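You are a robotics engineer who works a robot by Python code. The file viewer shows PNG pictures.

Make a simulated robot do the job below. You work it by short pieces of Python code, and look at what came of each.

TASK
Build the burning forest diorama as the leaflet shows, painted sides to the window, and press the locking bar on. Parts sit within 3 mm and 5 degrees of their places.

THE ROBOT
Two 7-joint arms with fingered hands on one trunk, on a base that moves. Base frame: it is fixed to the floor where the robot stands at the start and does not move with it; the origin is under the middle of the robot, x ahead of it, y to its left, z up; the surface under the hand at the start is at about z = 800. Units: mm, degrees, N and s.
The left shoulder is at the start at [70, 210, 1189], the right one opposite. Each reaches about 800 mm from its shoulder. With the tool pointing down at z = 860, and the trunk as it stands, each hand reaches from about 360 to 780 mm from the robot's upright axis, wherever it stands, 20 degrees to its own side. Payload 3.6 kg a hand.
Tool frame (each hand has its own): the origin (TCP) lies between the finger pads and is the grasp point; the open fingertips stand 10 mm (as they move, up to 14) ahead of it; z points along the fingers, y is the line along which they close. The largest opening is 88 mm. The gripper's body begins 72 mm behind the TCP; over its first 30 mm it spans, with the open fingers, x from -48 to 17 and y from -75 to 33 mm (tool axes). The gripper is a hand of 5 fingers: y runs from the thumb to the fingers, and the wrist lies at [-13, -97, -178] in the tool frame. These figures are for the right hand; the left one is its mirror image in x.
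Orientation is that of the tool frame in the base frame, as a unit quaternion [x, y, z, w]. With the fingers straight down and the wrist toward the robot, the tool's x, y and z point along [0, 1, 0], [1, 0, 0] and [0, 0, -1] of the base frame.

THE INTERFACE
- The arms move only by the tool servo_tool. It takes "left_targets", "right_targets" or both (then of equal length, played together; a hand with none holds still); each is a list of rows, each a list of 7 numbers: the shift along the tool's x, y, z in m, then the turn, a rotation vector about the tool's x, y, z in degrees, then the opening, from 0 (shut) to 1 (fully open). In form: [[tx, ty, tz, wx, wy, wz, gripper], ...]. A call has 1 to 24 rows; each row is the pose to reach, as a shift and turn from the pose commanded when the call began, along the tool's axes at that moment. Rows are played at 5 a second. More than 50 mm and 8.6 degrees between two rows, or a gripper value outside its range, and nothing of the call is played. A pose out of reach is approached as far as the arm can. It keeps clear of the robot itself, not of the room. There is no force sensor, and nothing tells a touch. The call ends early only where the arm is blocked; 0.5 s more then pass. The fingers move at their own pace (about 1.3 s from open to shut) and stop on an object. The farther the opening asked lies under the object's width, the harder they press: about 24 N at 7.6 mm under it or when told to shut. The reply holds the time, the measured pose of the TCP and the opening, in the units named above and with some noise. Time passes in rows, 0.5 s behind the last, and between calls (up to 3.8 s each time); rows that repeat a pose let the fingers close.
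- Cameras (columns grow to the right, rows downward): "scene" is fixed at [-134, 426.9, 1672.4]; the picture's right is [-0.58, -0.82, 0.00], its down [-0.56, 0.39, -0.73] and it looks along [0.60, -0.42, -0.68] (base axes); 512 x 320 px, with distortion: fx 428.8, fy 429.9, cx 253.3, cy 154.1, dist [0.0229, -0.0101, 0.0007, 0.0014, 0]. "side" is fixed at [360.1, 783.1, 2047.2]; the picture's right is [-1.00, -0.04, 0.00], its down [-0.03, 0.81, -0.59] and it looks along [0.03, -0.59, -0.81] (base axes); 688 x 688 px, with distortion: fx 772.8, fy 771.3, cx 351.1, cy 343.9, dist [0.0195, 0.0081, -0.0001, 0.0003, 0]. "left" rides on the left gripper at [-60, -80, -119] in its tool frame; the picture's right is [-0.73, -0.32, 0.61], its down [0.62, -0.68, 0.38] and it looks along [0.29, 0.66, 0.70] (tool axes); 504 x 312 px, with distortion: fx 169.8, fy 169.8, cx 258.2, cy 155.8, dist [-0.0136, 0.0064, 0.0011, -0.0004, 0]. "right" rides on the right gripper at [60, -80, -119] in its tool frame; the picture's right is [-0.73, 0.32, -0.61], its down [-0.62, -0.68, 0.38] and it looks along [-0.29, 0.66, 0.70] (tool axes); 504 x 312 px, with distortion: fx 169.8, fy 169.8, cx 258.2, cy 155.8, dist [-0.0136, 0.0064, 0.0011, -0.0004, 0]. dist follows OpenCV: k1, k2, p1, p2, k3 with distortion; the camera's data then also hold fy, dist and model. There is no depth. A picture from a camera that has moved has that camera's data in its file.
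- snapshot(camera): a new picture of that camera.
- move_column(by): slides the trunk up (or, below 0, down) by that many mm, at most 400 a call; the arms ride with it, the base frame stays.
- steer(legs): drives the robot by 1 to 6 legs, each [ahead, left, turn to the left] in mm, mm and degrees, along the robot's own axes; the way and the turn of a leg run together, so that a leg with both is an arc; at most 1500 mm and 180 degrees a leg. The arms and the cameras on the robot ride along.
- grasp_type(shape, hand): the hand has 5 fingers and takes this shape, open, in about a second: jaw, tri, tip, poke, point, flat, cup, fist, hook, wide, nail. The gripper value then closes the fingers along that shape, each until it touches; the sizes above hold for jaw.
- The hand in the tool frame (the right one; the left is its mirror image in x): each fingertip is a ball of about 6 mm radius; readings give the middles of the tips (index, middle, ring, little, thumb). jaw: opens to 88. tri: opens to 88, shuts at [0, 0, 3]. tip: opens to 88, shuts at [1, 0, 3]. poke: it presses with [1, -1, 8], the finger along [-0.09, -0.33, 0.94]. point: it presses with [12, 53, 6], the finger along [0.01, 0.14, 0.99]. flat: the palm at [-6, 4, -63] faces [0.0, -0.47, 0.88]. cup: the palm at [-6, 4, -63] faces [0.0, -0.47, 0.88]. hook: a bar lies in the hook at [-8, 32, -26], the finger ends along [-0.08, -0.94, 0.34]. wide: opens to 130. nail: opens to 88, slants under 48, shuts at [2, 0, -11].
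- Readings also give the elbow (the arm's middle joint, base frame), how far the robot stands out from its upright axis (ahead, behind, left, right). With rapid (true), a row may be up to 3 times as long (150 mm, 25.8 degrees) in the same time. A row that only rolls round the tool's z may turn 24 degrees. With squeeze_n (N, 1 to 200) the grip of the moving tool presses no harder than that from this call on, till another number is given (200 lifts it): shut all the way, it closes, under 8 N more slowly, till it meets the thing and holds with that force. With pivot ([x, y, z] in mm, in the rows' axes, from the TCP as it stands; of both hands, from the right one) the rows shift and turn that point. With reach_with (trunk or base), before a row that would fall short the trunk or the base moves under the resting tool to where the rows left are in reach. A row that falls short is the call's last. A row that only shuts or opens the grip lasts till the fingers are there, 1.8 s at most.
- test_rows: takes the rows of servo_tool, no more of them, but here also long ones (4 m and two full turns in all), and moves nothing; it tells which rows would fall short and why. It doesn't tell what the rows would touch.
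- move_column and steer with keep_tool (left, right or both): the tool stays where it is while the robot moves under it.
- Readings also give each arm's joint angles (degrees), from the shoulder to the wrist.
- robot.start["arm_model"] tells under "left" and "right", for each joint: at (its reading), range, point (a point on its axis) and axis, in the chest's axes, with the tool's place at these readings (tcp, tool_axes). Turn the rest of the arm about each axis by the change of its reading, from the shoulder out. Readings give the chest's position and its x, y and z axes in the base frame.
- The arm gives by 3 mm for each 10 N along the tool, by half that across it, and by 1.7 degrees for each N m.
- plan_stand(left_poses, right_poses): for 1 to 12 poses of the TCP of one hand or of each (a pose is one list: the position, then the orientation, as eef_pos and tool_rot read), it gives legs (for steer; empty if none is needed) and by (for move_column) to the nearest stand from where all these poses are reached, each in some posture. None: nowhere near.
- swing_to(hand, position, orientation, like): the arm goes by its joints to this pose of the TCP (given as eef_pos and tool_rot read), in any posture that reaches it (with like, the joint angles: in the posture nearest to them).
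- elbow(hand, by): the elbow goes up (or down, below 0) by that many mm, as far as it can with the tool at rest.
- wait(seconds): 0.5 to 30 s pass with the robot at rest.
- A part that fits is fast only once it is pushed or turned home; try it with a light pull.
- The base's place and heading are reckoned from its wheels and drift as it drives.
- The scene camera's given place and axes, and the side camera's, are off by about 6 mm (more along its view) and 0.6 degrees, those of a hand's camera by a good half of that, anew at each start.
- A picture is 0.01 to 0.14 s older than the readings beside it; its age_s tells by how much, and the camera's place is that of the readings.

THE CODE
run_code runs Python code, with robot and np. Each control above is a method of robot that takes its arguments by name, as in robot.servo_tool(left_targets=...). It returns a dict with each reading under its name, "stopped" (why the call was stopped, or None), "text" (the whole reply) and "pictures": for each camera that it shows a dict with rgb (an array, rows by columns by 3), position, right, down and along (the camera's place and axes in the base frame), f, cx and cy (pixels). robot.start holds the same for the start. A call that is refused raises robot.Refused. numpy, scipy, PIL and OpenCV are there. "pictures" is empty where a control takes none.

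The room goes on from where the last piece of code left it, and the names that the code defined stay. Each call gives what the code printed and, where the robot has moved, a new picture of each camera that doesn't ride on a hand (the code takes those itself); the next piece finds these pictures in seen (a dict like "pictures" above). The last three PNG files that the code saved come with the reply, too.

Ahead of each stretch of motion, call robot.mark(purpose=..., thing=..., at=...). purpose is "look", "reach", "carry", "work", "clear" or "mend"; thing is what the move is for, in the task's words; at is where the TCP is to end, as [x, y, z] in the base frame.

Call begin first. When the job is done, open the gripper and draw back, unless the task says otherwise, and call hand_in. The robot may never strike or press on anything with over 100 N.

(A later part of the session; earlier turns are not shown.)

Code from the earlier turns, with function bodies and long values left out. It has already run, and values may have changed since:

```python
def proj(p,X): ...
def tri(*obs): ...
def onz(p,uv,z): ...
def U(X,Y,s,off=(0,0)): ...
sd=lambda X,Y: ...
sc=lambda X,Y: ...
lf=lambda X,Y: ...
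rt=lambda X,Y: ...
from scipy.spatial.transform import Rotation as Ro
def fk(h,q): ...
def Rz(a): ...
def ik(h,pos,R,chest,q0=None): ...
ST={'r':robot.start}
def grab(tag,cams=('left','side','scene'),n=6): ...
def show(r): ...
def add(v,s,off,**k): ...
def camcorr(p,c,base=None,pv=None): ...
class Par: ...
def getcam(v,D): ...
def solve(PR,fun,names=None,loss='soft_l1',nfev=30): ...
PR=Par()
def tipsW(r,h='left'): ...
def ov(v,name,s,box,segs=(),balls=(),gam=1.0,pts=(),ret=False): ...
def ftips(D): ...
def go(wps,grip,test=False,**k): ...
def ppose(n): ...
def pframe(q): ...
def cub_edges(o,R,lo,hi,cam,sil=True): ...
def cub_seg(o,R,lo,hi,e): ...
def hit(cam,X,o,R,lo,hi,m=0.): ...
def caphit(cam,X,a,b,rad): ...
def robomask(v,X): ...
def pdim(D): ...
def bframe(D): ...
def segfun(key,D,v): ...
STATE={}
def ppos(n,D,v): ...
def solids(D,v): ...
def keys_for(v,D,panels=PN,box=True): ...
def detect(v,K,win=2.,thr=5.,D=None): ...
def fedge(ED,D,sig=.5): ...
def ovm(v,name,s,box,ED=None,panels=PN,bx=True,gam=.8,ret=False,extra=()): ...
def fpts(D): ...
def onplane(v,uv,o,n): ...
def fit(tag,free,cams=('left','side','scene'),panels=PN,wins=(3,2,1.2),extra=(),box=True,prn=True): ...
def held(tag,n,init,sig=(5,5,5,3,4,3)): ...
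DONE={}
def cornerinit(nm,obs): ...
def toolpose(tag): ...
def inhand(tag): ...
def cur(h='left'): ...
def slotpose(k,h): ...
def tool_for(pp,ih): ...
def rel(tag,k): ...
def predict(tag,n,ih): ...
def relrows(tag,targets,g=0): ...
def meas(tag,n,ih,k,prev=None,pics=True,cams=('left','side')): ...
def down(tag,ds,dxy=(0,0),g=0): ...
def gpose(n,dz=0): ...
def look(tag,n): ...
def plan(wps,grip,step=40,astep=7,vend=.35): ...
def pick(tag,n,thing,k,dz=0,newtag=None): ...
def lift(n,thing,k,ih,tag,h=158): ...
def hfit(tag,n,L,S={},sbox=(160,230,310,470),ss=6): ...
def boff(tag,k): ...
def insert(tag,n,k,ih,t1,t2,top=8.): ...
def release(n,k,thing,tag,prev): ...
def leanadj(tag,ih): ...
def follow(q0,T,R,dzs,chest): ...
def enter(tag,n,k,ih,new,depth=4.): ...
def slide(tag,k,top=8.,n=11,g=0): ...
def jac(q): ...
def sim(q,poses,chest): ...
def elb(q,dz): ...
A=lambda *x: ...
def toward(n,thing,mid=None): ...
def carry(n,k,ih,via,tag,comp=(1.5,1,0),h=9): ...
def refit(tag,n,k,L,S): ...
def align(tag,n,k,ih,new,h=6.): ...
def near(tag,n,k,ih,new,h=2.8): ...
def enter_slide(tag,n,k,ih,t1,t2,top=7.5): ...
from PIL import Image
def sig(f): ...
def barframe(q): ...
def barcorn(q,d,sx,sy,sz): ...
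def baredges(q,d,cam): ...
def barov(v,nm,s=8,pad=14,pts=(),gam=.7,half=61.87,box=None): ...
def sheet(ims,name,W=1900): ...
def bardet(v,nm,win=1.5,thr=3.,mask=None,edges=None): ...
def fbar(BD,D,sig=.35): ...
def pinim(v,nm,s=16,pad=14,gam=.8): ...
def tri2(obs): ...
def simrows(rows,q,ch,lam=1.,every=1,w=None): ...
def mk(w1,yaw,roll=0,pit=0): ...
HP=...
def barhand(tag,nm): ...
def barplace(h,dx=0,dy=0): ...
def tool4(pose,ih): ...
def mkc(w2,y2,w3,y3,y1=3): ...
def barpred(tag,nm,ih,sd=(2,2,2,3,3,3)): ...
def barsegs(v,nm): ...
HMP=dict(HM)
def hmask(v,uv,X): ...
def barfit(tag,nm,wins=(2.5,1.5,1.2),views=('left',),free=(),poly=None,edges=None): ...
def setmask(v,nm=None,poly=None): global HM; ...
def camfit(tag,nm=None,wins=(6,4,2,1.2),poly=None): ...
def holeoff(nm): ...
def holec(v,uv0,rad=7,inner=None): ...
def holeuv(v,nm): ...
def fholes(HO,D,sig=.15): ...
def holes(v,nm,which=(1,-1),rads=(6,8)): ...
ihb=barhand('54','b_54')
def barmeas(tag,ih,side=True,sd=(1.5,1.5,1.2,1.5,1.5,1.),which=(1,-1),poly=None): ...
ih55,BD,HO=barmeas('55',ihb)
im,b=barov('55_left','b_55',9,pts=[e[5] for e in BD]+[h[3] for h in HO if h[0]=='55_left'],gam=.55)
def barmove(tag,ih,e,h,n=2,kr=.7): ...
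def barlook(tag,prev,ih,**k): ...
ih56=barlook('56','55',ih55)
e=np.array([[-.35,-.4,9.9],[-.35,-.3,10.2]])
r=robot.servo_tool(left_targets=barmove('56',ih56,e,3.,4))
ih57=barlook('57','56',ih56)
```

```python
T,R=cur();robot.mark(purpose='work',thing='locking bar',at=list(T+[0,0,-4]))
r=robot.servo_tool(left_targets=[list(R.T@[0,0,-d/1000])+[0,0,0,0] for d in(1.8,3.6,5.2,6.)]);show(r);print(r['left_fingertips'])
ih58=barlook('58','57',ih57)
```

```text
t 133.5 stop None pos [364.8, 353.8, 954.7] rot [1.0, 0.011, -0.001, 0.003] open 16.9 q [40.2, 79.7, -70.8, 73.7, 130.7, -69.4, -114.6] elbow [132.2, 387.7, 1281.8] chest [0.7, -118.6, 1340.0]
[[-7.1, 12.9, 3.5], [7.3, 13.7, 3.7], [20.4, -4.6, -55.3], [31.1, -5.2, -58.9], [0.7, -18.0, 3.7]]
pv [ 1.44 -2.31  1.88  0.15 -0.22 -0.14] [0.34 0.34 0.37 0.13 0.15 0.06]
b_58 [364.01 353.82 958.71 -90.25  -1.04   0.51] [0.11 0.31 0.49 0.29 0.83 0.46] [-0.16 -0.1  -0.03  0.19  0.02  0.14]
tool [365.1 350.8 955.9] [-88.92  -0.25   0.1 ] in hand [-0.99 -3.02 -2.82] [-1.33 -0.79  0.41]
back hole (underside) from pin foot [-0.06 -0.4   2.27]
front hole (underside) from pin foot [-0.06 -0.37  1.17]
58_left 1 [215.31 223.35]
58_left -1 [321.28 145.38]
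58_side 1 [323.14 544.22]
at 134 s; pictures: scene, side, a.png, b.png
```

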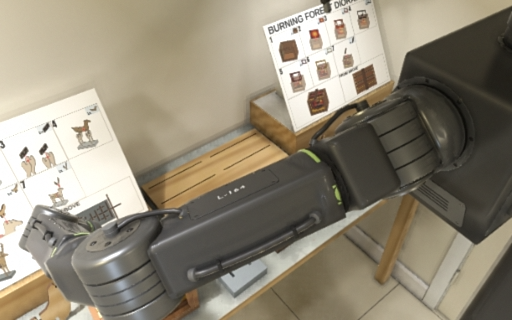

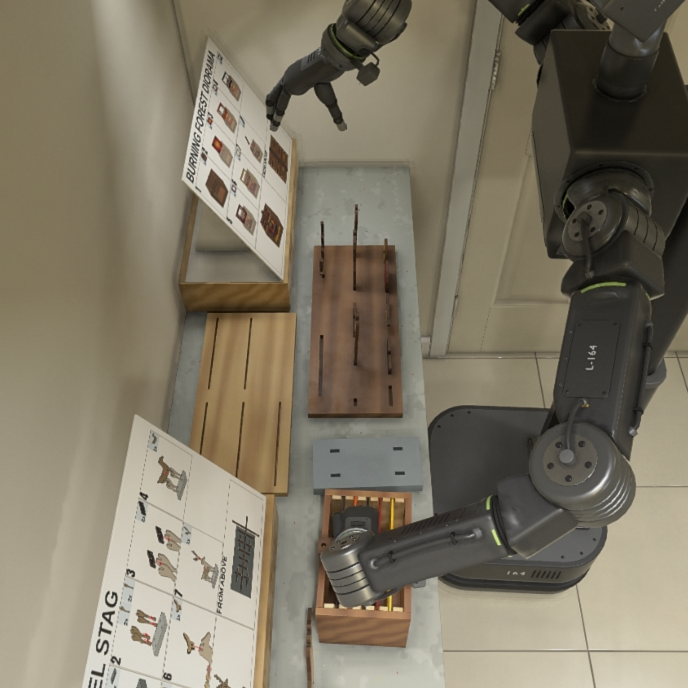

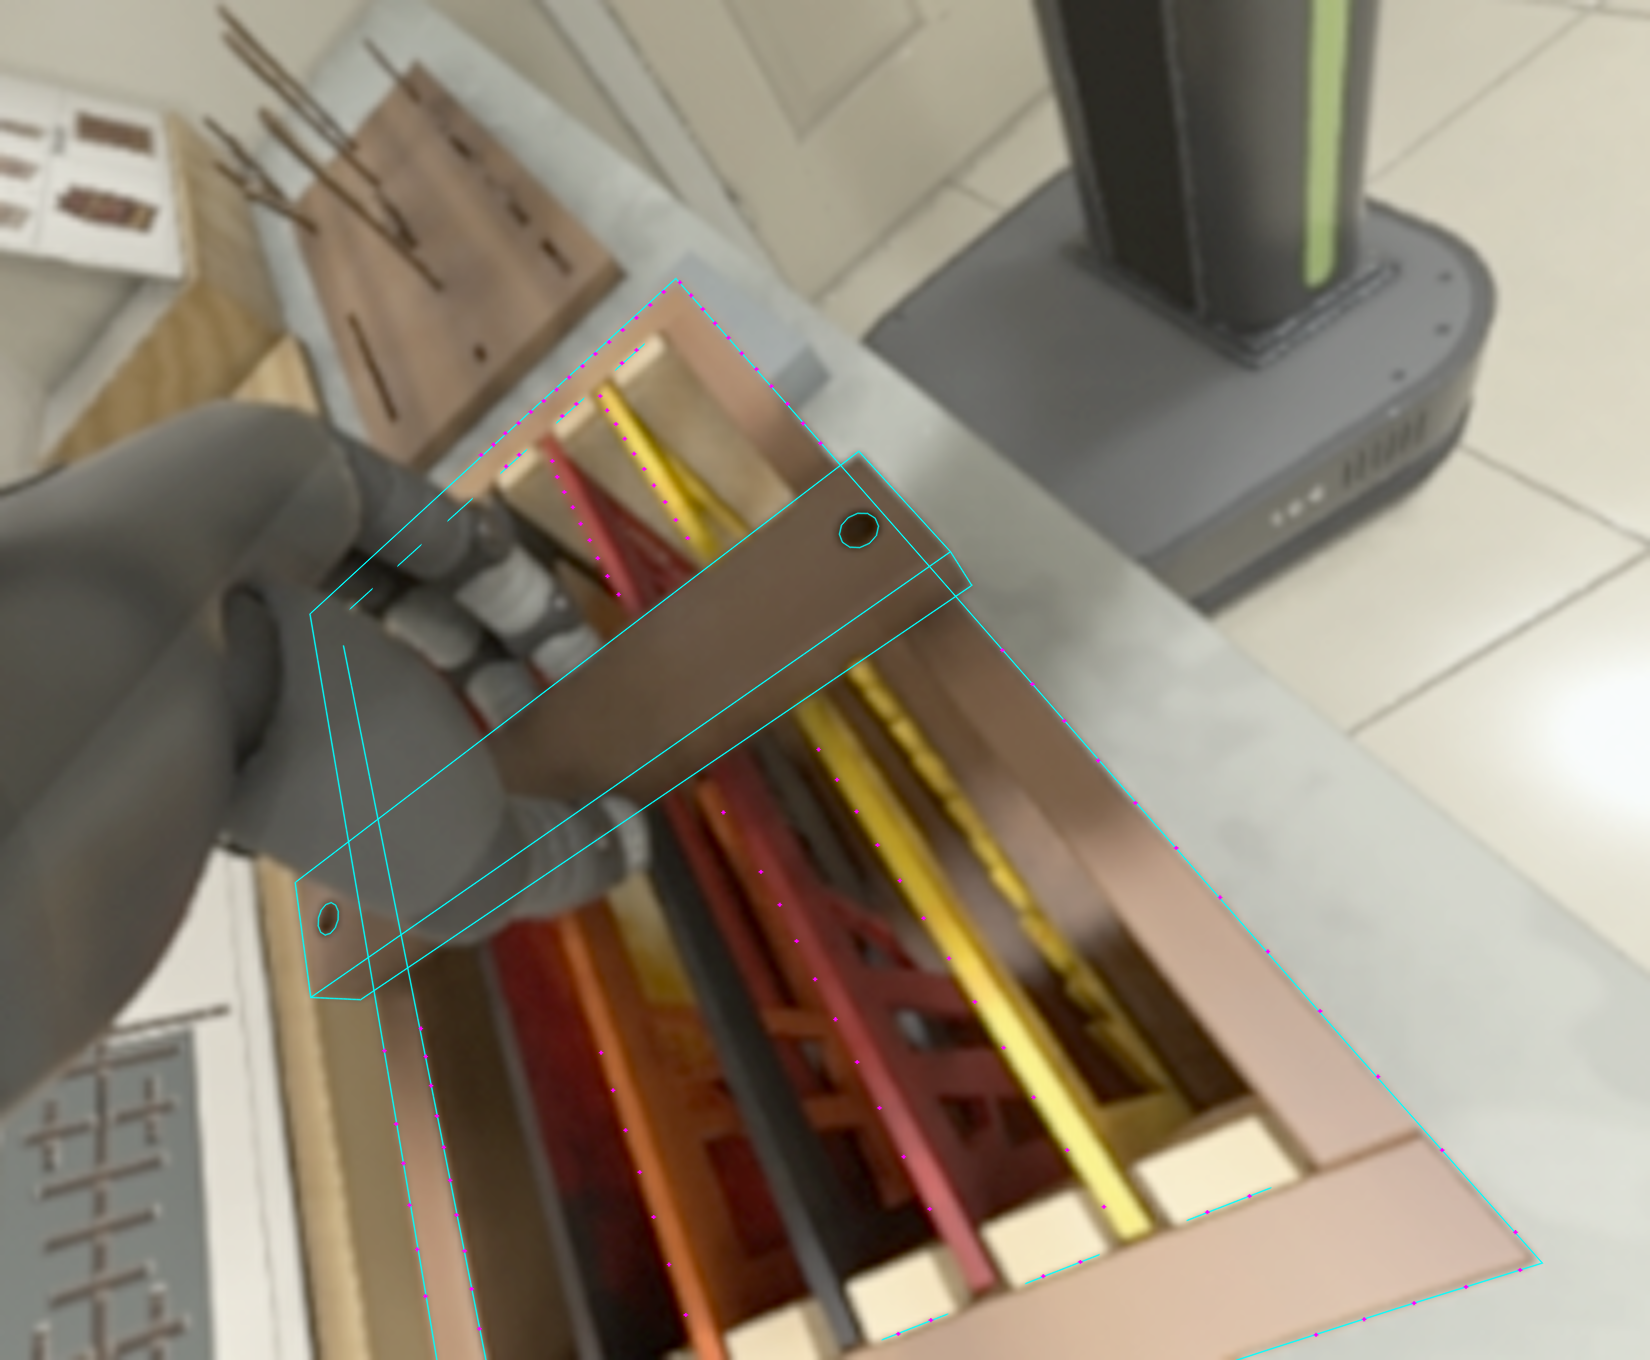

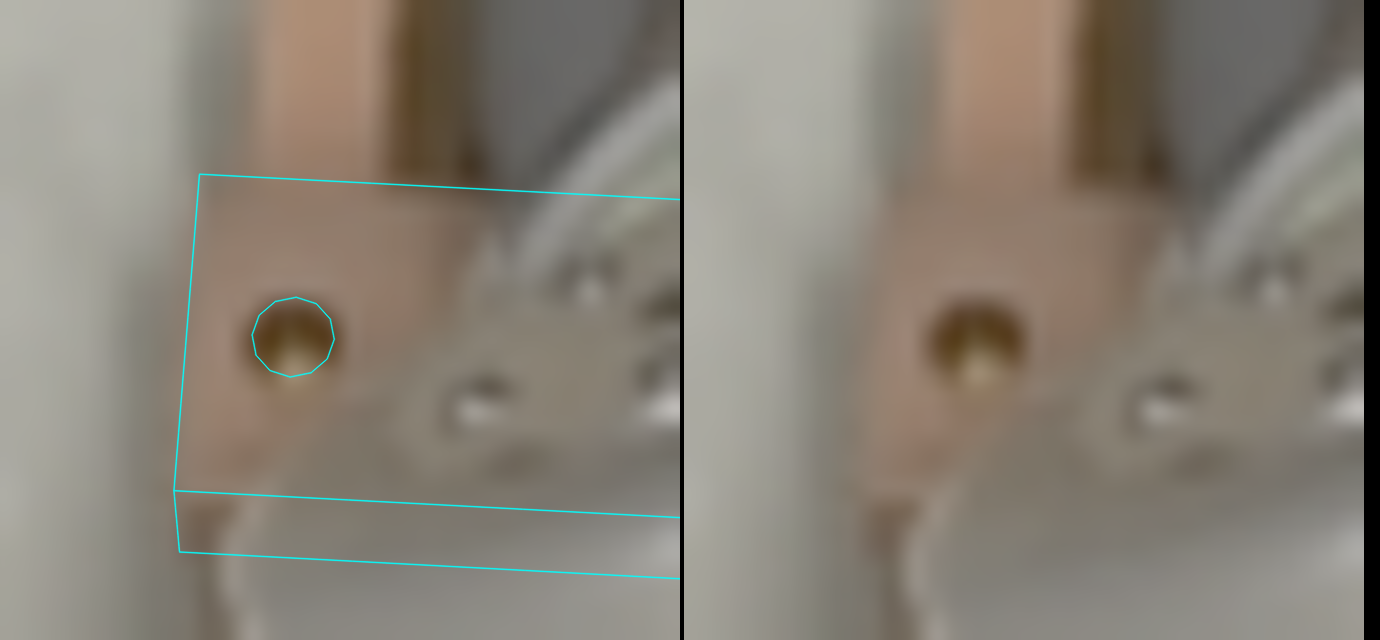

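```python
def gapfit(tag,poly=None,show_=None,which=(1,-1),side=False):
    nm='g_'+tag;b,Rb=bframe(PR.v);PR.add(nm,np.r_[b+[0,0,13],PR.v['box'][3]-90,0,0],[.15,.15,3,.1,.5,1.]);HMP[tag+'_left']=[HP if poly is None else poly]
    keep=PR.v['bard'].copy();PR.prior['bard']=(np.array([24,139.75,12.]),np.array([.2,.5,1.]))
    for w in(2,1.2,1.2):
        HO=holes(tag+'_left',nm,which);BD=bardet(tag+'_left',nm,w,thr=4,mask=hmask)
        solve(PR,lambda D:np.r_[fbar(BD,D,.4),fholes(HO,D,.25)],names=[nm,'bard'],loss='soft_l1',nfev=15)
    q=PR.v[nm];d=PR.v['bard'];dz=61.87*np.radians(q[5])
    print(tag,'top above rim: back %.2f front %.2f'%(q[2]-b[2]+dz,q[2]-b[2]-dz),'dims',d.round(2),'gap %.2f'%(q[2]-b[2]-d[2]),(q-PR.prior[nm][0]).round(2))
    if show_: Image.fromarray(barov(tag+'_left',nm,9,pts=[e[5] for e in BD],gam=.5)[0]).save(show_)
    PR.v['bard']=keep
gapfit('56');gapfit('57');gapfit('58',show_='a.png')
sheet([ov(v,None,12,(300,125,370,185),[],gam=.45,ret=True) for v in('57_left','58_left')],'b.png',1700)
sheet([ov(v,None,12,(195,205,265,265),[],gam=.5,ret=True) for v in('57_left','58_left')],'c.png',1700)
```

```text
56 top above rim: back 11.07 front 17.37 dims [ 24.15 140.43  13.62] gap 0.60 [ 0.02  0.13  1.22  0.09  0.07 -2.92]
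57 top above rim: back 15.34 front 15.33 dims [ 23.93 139.46  12.6 ] gap 2.73 [-0.09 -0.06  2.33 -0.02 -0.22  0.  ]
58 top above rim: back 14.30 front 13.33 dims [ 24.01 139.34  12.45] gap 1.37 [-0.09 -0.09  0.81 -0.06 -0.31  0.45]
at 134 s; pictures: a.png, b.png, c.png
```

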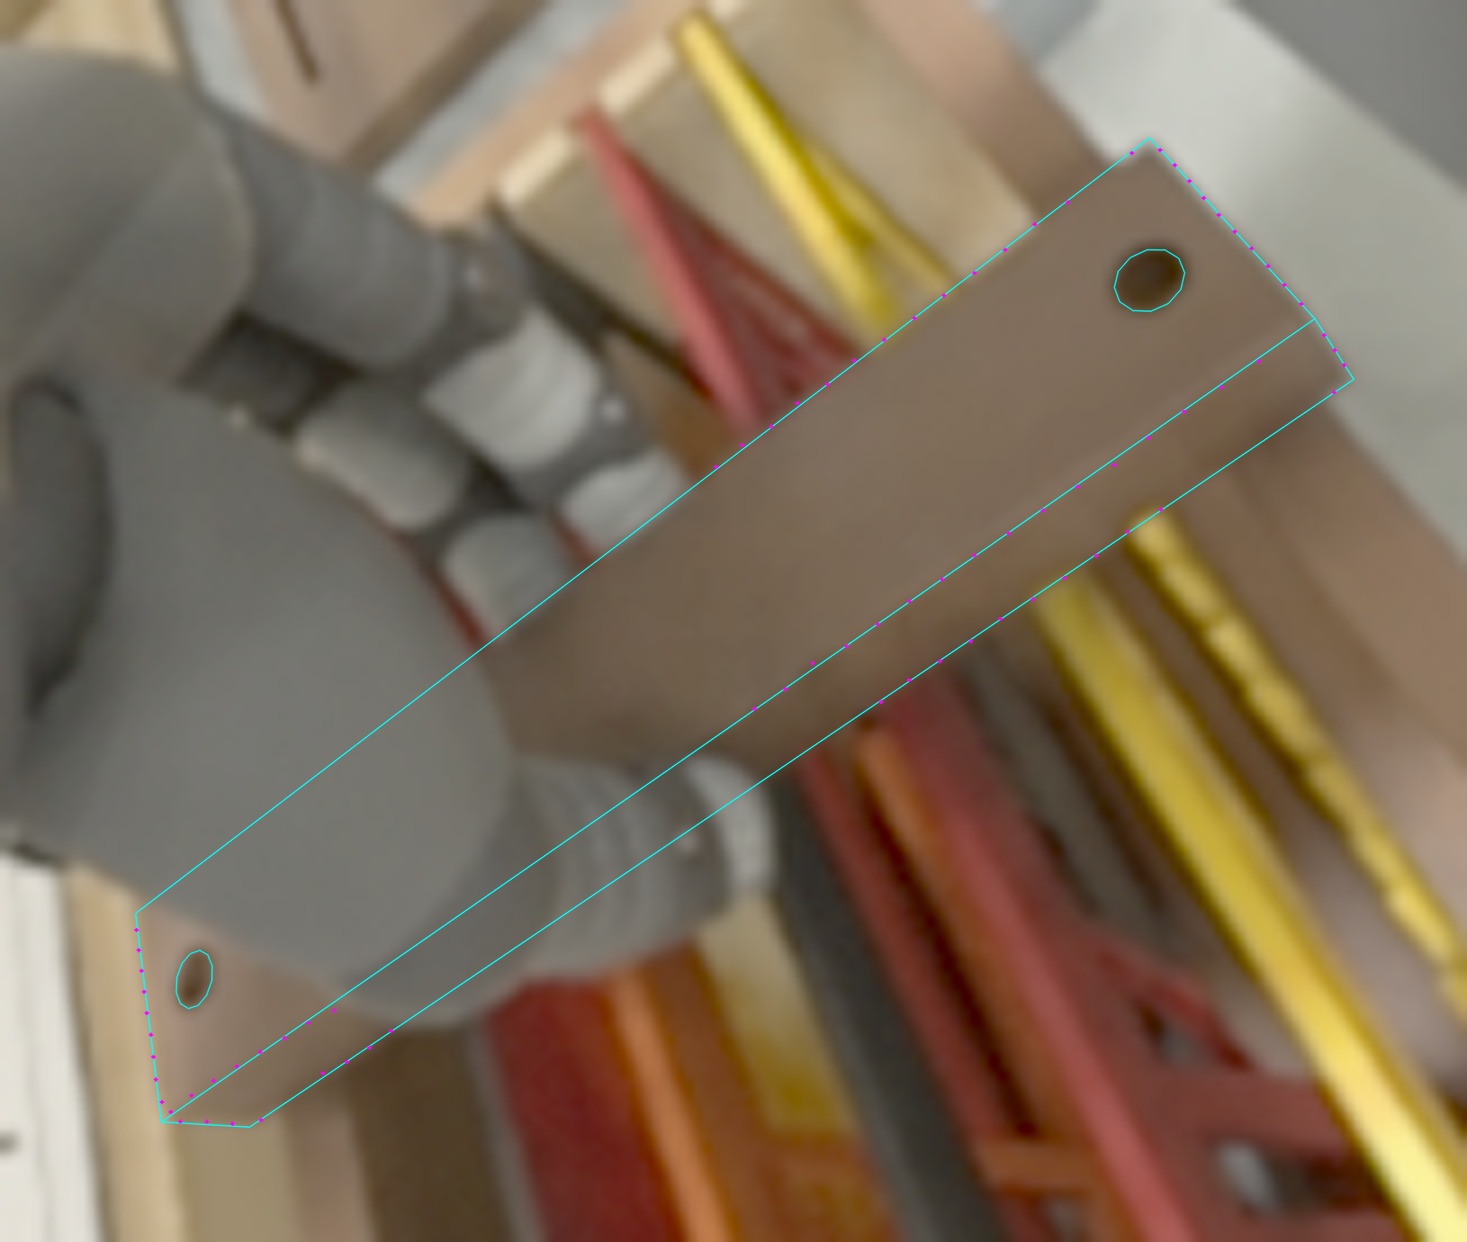

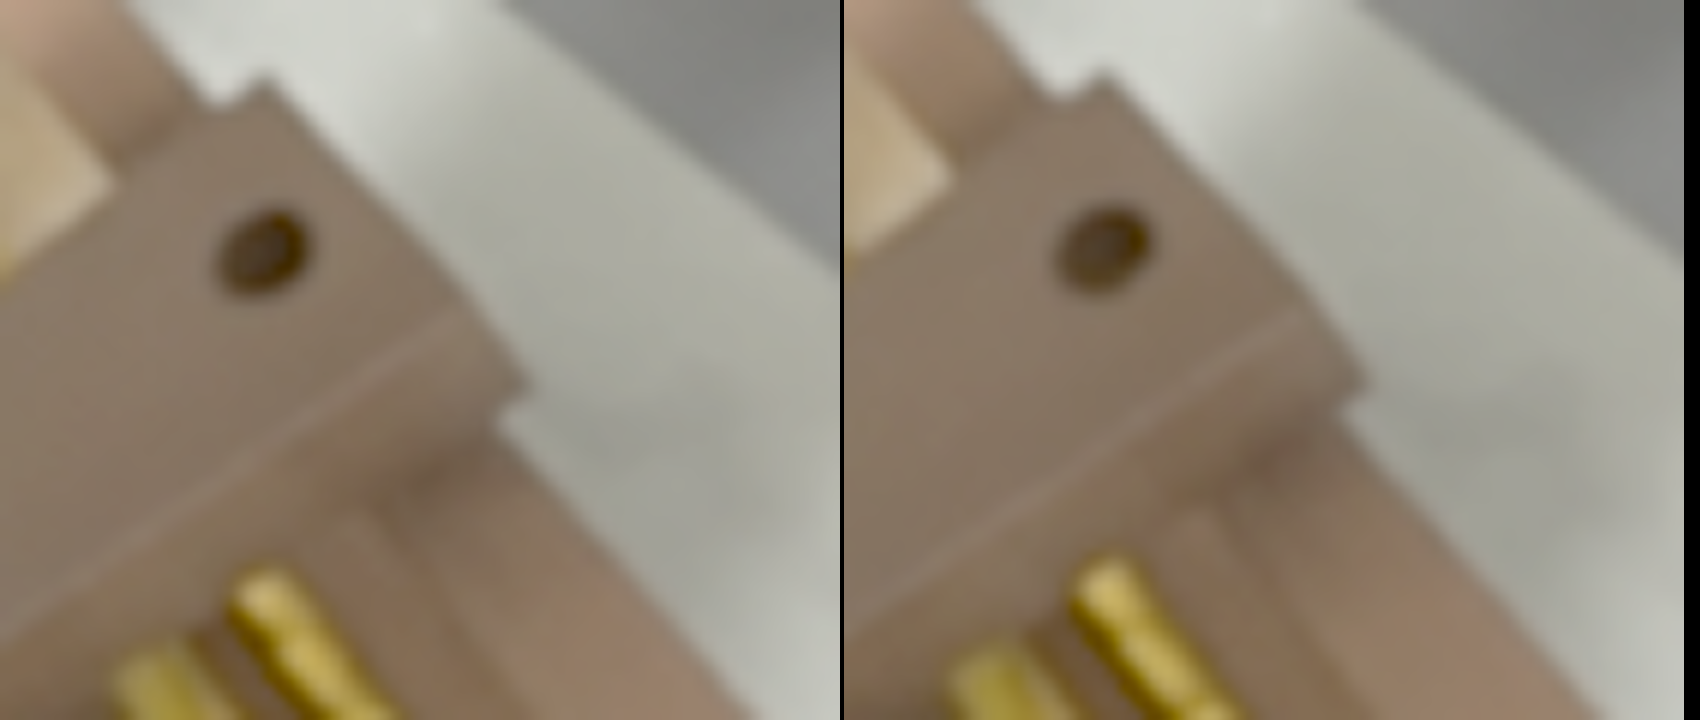

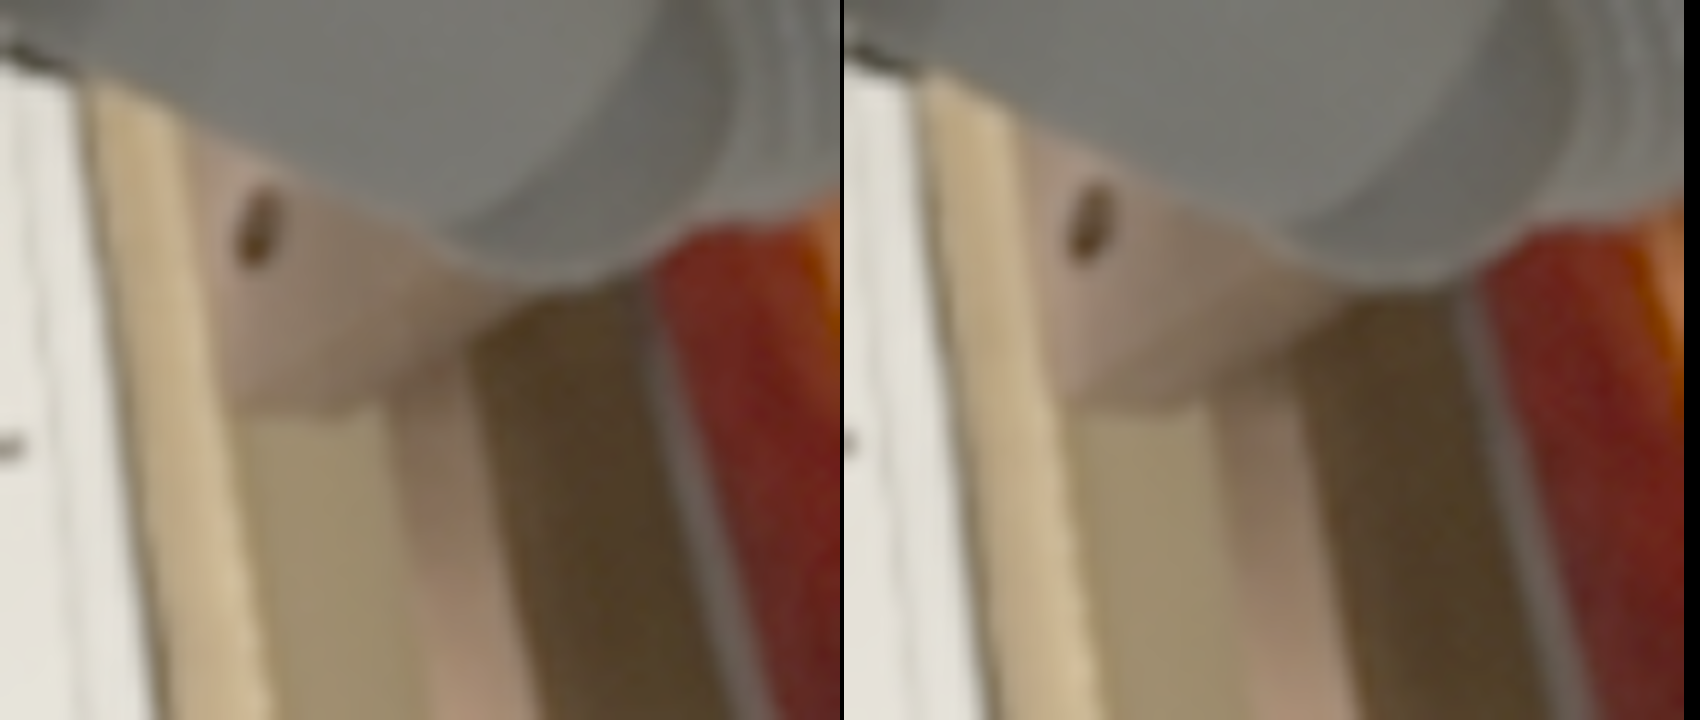

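```python
T,R=cur();robot.mark(purpose='clear',thing='locking bar',at=list(T+[0,0,24]))
mv=lambda d,g,yaw=0,R=R:list(R.T@np.array(d,float)/1000)+list(R.T@[0,0,yaw])+[g]
rows=[mv([0,0,3.2],0),mv([0,0,3.2],.36),mv([0,0,10],.36),mv([6,0,22],.36,1),mv([28,1,29],.36,4),mv([50,2,30],.36,7),mv([57,2,30],.36,8)]
t=robot.test_rows(left_targets=rows)['text'];print(t[:120])
if t.startswith('every'):
    r=robot.servo_tool(left_targets=rows);show(r)
    robot.mark(purpose='reach',thing='locking bar over the back pin',at=[422,353.8,965])
    r=robot.grasp_type(shape='poke',hand='left');show(r);print(r['left_fingertips'])
    grab('59');PR.add('pv_59_left',PR.v['pv_57_left'],[1.5,1.5,1.5,.3,.3,.3]);STATE['59']=dict(DONE)
    ovm('59_left','a.png',4,(100,0,504,312),None,panels=[],extra=barsegs('59_left','g_58'),gam=.65)
```

```text
every row is in reach
left fingertips at the last pose, as now bent (base frame): [[415.0, 341.0, 977.0], [431.0, 344.0,
t 136.3 stop None pos [418.9, 355.1, 980.7] rot [0.997, 0.079, -0.003, 0.001] open 31.8 q [45.9, 74.4, -66.9, 67.0, 126.6, -72.5, -104.0] elbow [155.9, 379.3, 1271.2] chest [2.0, -118.0, 1339.1]
t 137.9 stop None pos [419.4, 354.9, 980.6] rot [0.997, 0.078, -0.003, 0.001] open 0.4 q [45.9, 74.4, -66.9, 67.1, 126.6, -72.4, -104.0] elbow [155.9, 379.3, 1271.2] chest [2.2, -118.0, 1339.1]
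[[-0.6, 6.5, 3.5], [8.3, -3.3, -35.4], [21.5, -6.1, -40.7], [32.6, -7.9, -48.2], [-9.6, 1.0, -30.6]]
at 138 s; pictures: scene, side, a.png
```

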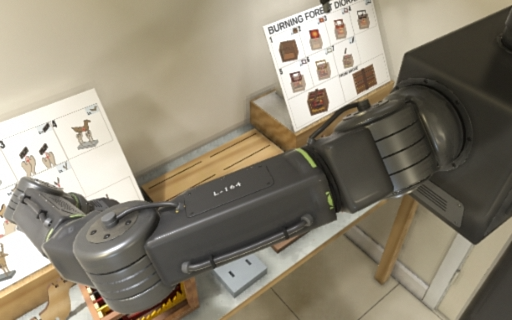

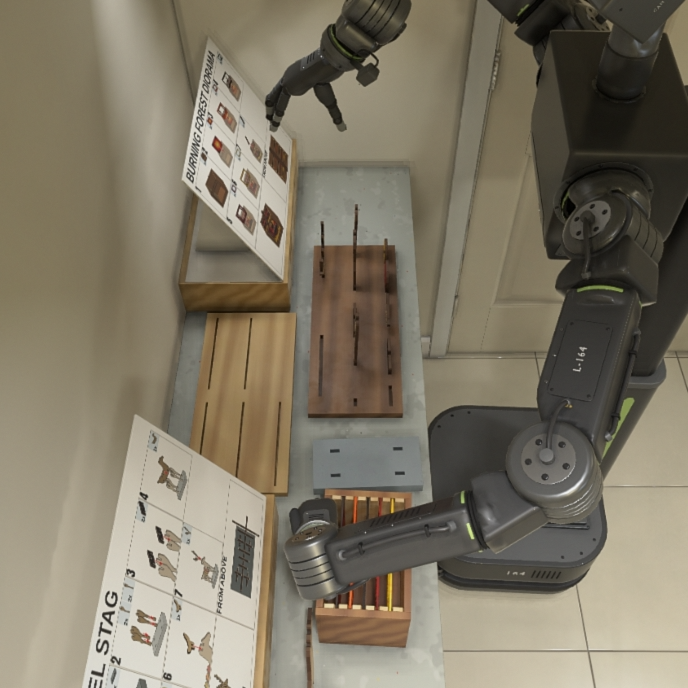

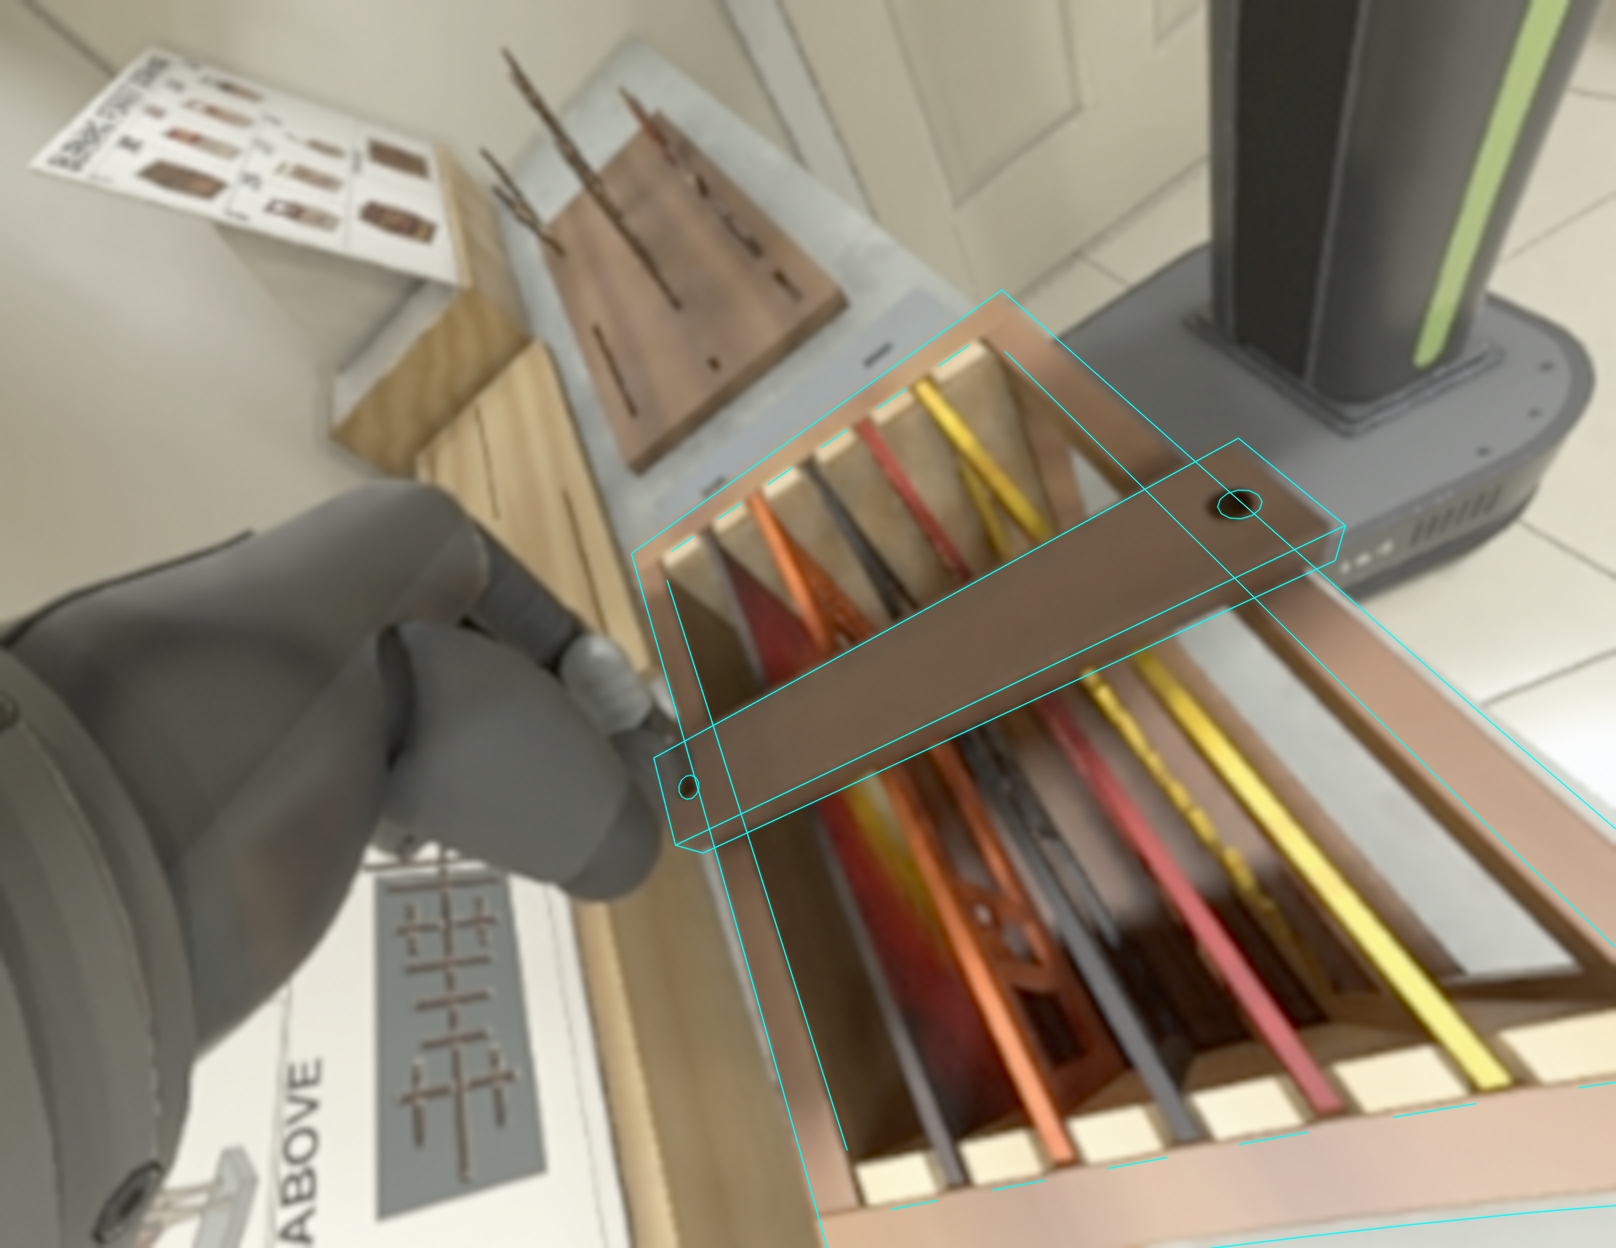

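```python
HPK=[U(x,y,4,(100,0)) for x,y in[(0,630),(250,530),(400,475),(460,500),(570,630),(630,650),(680,740),(650,760),(662,850),(610,905),(520,880),(370,850),(300,980),(190,1060),(170,1240)]]
PR.add('g_59',PR.v['g_58'],[.15,.15,3,.1,.5,1.])
ED=camfit('59','g_59',wins=(4,3,2,1.2),poly=HPK)
def holes(v,nm,which=(1,-1),rads=None):
    out=[];p=getcam(v,PR.v);o,R=barframe(PR.v[nm])
    for sg,uv in zip((1,-1),holeuv(v,nm)):
        if sg in which:
            c=o+R@[0,sg*61.87,0];rp=np.linalg.norm(proj(p,np.array([c+R@[3*np.cos(a),3*np.sin(a),0] for a in np.arange(8)*.785]))-uv,axis=1).max()
            out.append((v,nm,sg,holec(v,uv,int(np.ceil(rp+3)))[:,:2].mean(0)))
    return out
gapfit('59',poly=HPK,show_='b.png')
T,R=toolpose('59');print(T,T+R@ST['r']['left_fingertips'][0])
ovm('59_left','a.png',4,(100,0,504,312),ED,panels=[],extra=barsegs('59_left','g_59'),gam=.65)
print(ST['r']['text'])
```

```text
pv [ 0.12 -1.5   2.29  0.29 -0.03 -0.11] [0.45 0.31 0.21 0.1  0.15 0.04]
59 top above rim: back 13.98 front 13.73 dims [ 23.95 139.03  12.71] gap 1.15 [-0.12 -0.15  0.85 -0.06 -0.42  0.12]
[421.40504663 352.9909587  981.25947072] [421.79987649 346.48562173 977.74028044]
t: 137.9
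left_eef_pos: [419.4, 354.9, 980.6]
left_tool_rot: [0.997, 0.078, -0.003, 0.001]
left_opening: 0.4
left_shape: poke
left_fingertips: [[-0.6, 6.5, 3.5], [8.3, -3.3, -35.4], [21.5, -6.1, -40.7], [32.6, -7.9, -48.2], [-9.6, 1.0, -30.6]]
left_joint angles: [45.9, 74.4, -66.9, 67.1, 126.6, -72.4, -104.0]
left_elbow: [155.9, 379.3, 1271.2]
right_eef_pos: [473.0, -143.8, 1317.3]
right_tool_rot: [0.707, 0.707, -0.001, 0.0]
right_opening: 87.6
right_shape: jaw
right_fingertips: [[4.5, 48.9, 2.1], [-9.7, 49.7, 2.6], [-22.8, 50.0, 0.1], [-36.0, 47.9, -15.9], [0.0, -50.2, 1.5]]
right_joint angles: [125.9, 27.0, -99.6, 112.3, -94.8, 81.1, -94.3]
right_elbow: [305.6, -442.9, 1504.3]
trunk travel left (down, up): [-875.0, 65.0]
robot x, y, heading: [2.2, -119.5, -0.3]
stands out: [538.0, 267.0, 632.0, 384.0]
chest position: [2.2, -118.0, 1339.1]
chest axes: [[1.0, 0.0001, -0.0024], [-0.0001, 1.0, -0.0015], [0.0024, 0.0015, 1.0]]
at 138 s; pictures: b.png, a.png
```

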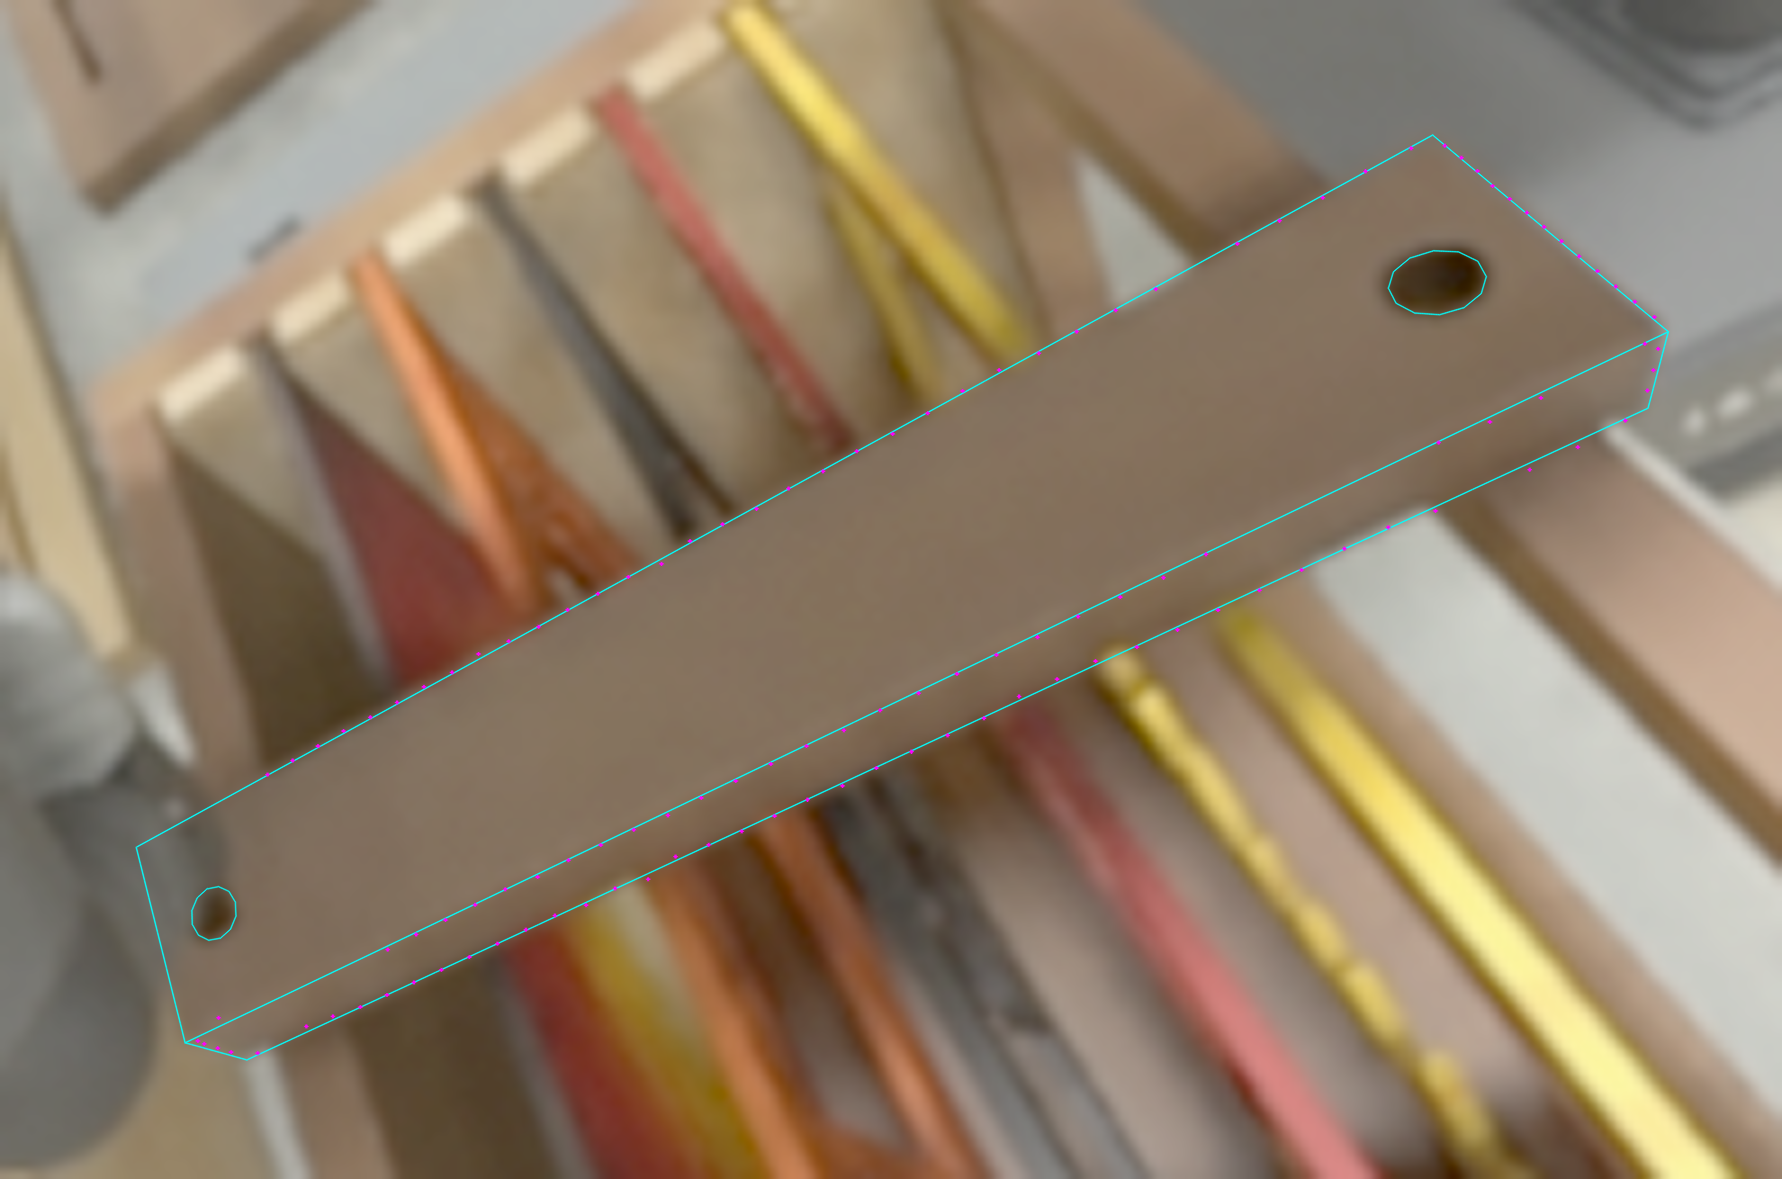

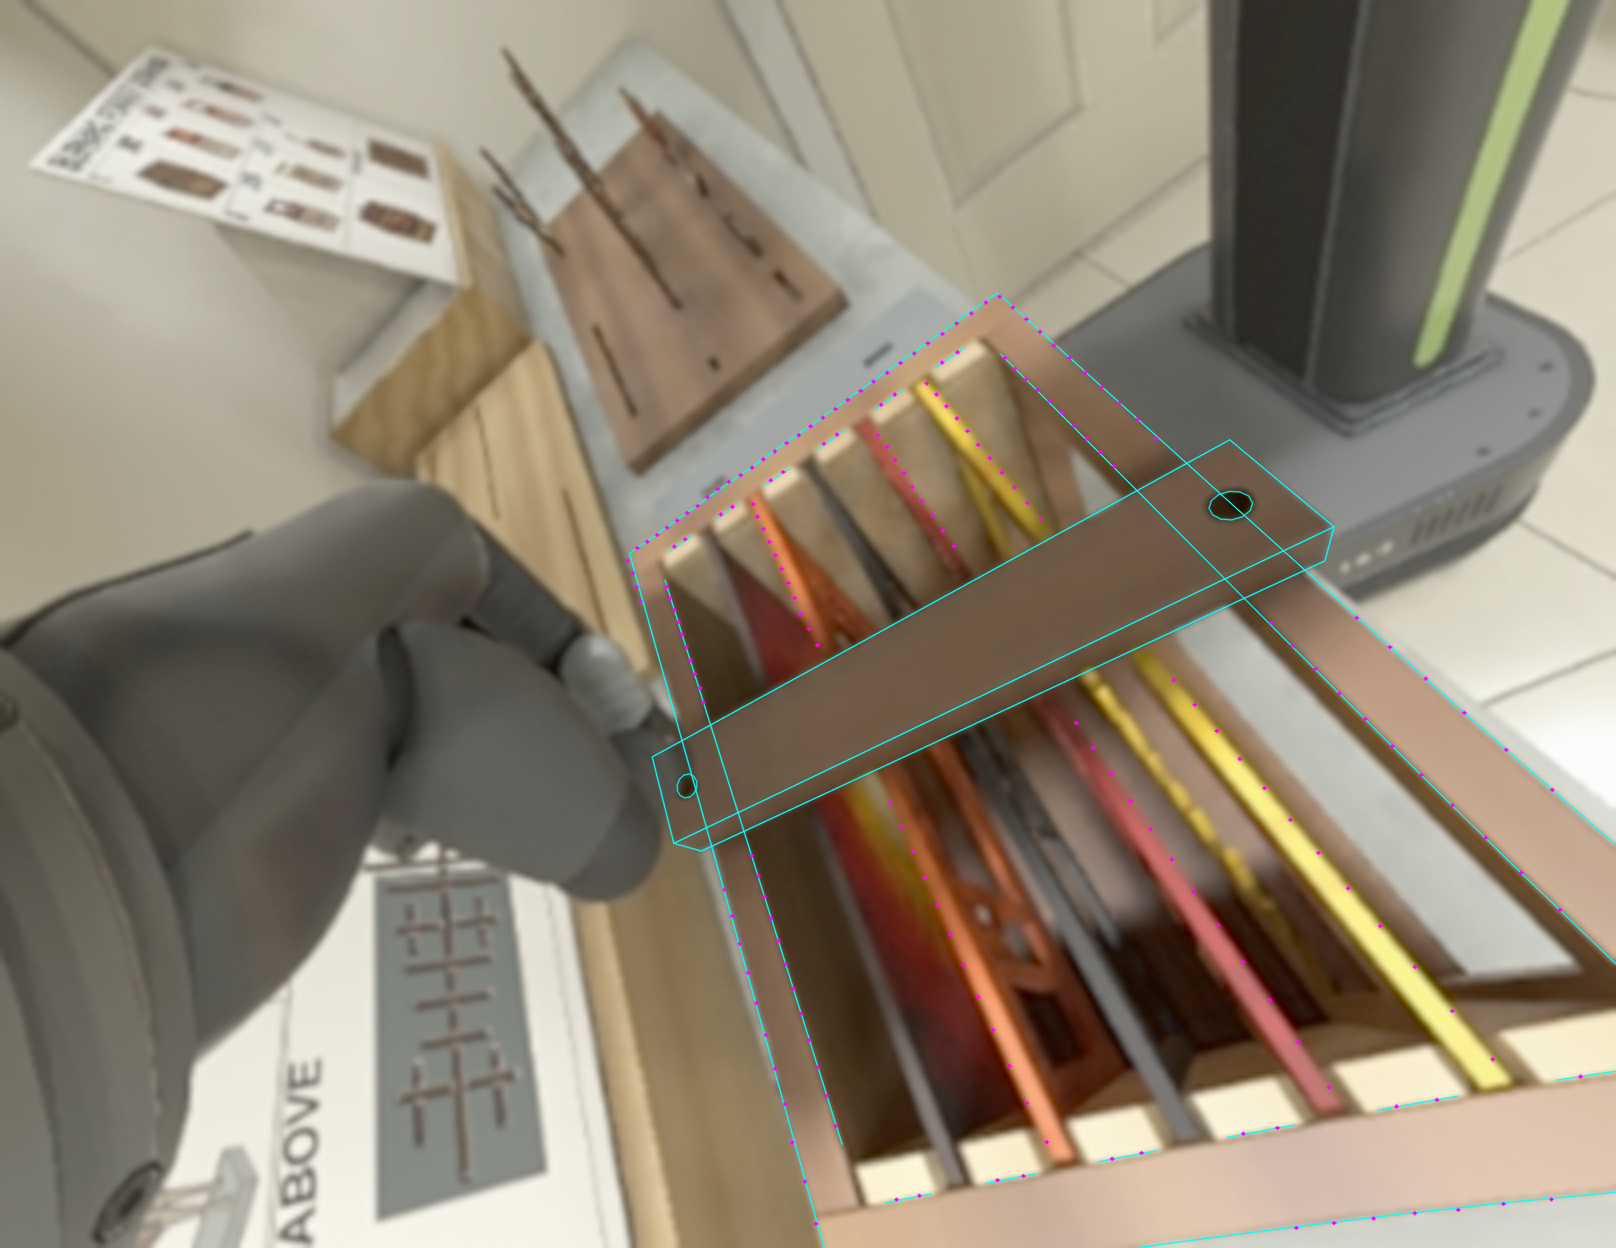

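```python
T,R=toolpose('59');tip=T+R@ST['r']['left_fingertips'][0];goal=np.array([421.5,353.3,965.0]);d=goal-tip;print(d)
robot.mark(purpose='work',thing='locking bar over the back pin',at=list(T+d-[0,0,2]))
rows=relrows('59',[(T+x,R) for x in[d*[.7,.7,.35],d*[1,1,.72],d,d-[0,0,3],d-[0,0,5.8],d-[0,0,8.2],d-[0,0,10]]],1)
Tcmd=T+d-[0,0,10]
r=robot.servo_tool(left_targets=rows,squeeze_n=200);show(r);print(r['left_fingertips'])
def presslook(tag,prev,poly=HPK,which=(1,-1)):
    grab(tag,('left','side'));PR.add('pv_'+tag+'_left',PR.v['pv_'+prev+'_left'],[1.5,1.5,1.5,.3,.3,.3]);STATE[tag]=dict(DONE)
    PR.add('g_'+tag,PR.v['g_'+prev],[.15,.15,3,.1,.5,1.]);ED=camfit(tag,'g_'+tag,wins=(4,3,2,1.2),poly=poly)
    gapfit(tag,poly=poly,which=which);T,R=toolpose(tag);print('tool',T.round(2),'tip',(T+R@ST['r']['left_fingertips'][0]).round(2))
    ovm(tag+'_left','a.png',4,(100,0,504,312),ED,panels=[],extra=barsegs(tag+'_left','g_'+tag),gam=.65);return T
T1=presslook('60','59',which=(-1,));print('short',(T1-Tcmd).round(2))
```

```text
[ -0.29987649   6.81437827 -12.74028044]
t 139.9 stop None pos [420.6, 359.9, 967.3] rot [0.997, 0.08, -0.001, 0.003] open 0.4 q [44.7, 71.8, -66.5, 62.0, 127.1, -73.2, -107.2] elbow [162.4, 373.0, 1262.3] chest [1.5, -120.2, 1340.0]
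[[-2.1, -1.9, 2.2], [8.3, -3.9, -39.2], [20.5, -6.3, -46.4], [30.8, -6.2, -52.1], [-4.7, -3.0, -34.9]]
pv [-0.79 -5.27  4.26  1.39 -0.45  0.65] [0.48 0.39 0.32 0.13 0.17 0.06]
60 top above rim: back 15.83 front 17.78 dims [ 23.75 138.8   12.95] gap 3.86 [-0.03 -0.06  3.81  0.06 -0.01 -0.9 ]
tool [420.31 356.95 969.92] tip [417.93 358.49 967.74]
short [-0.79 -2.86 11.41]
at 140 s; pictures: scene, side, a.png
```

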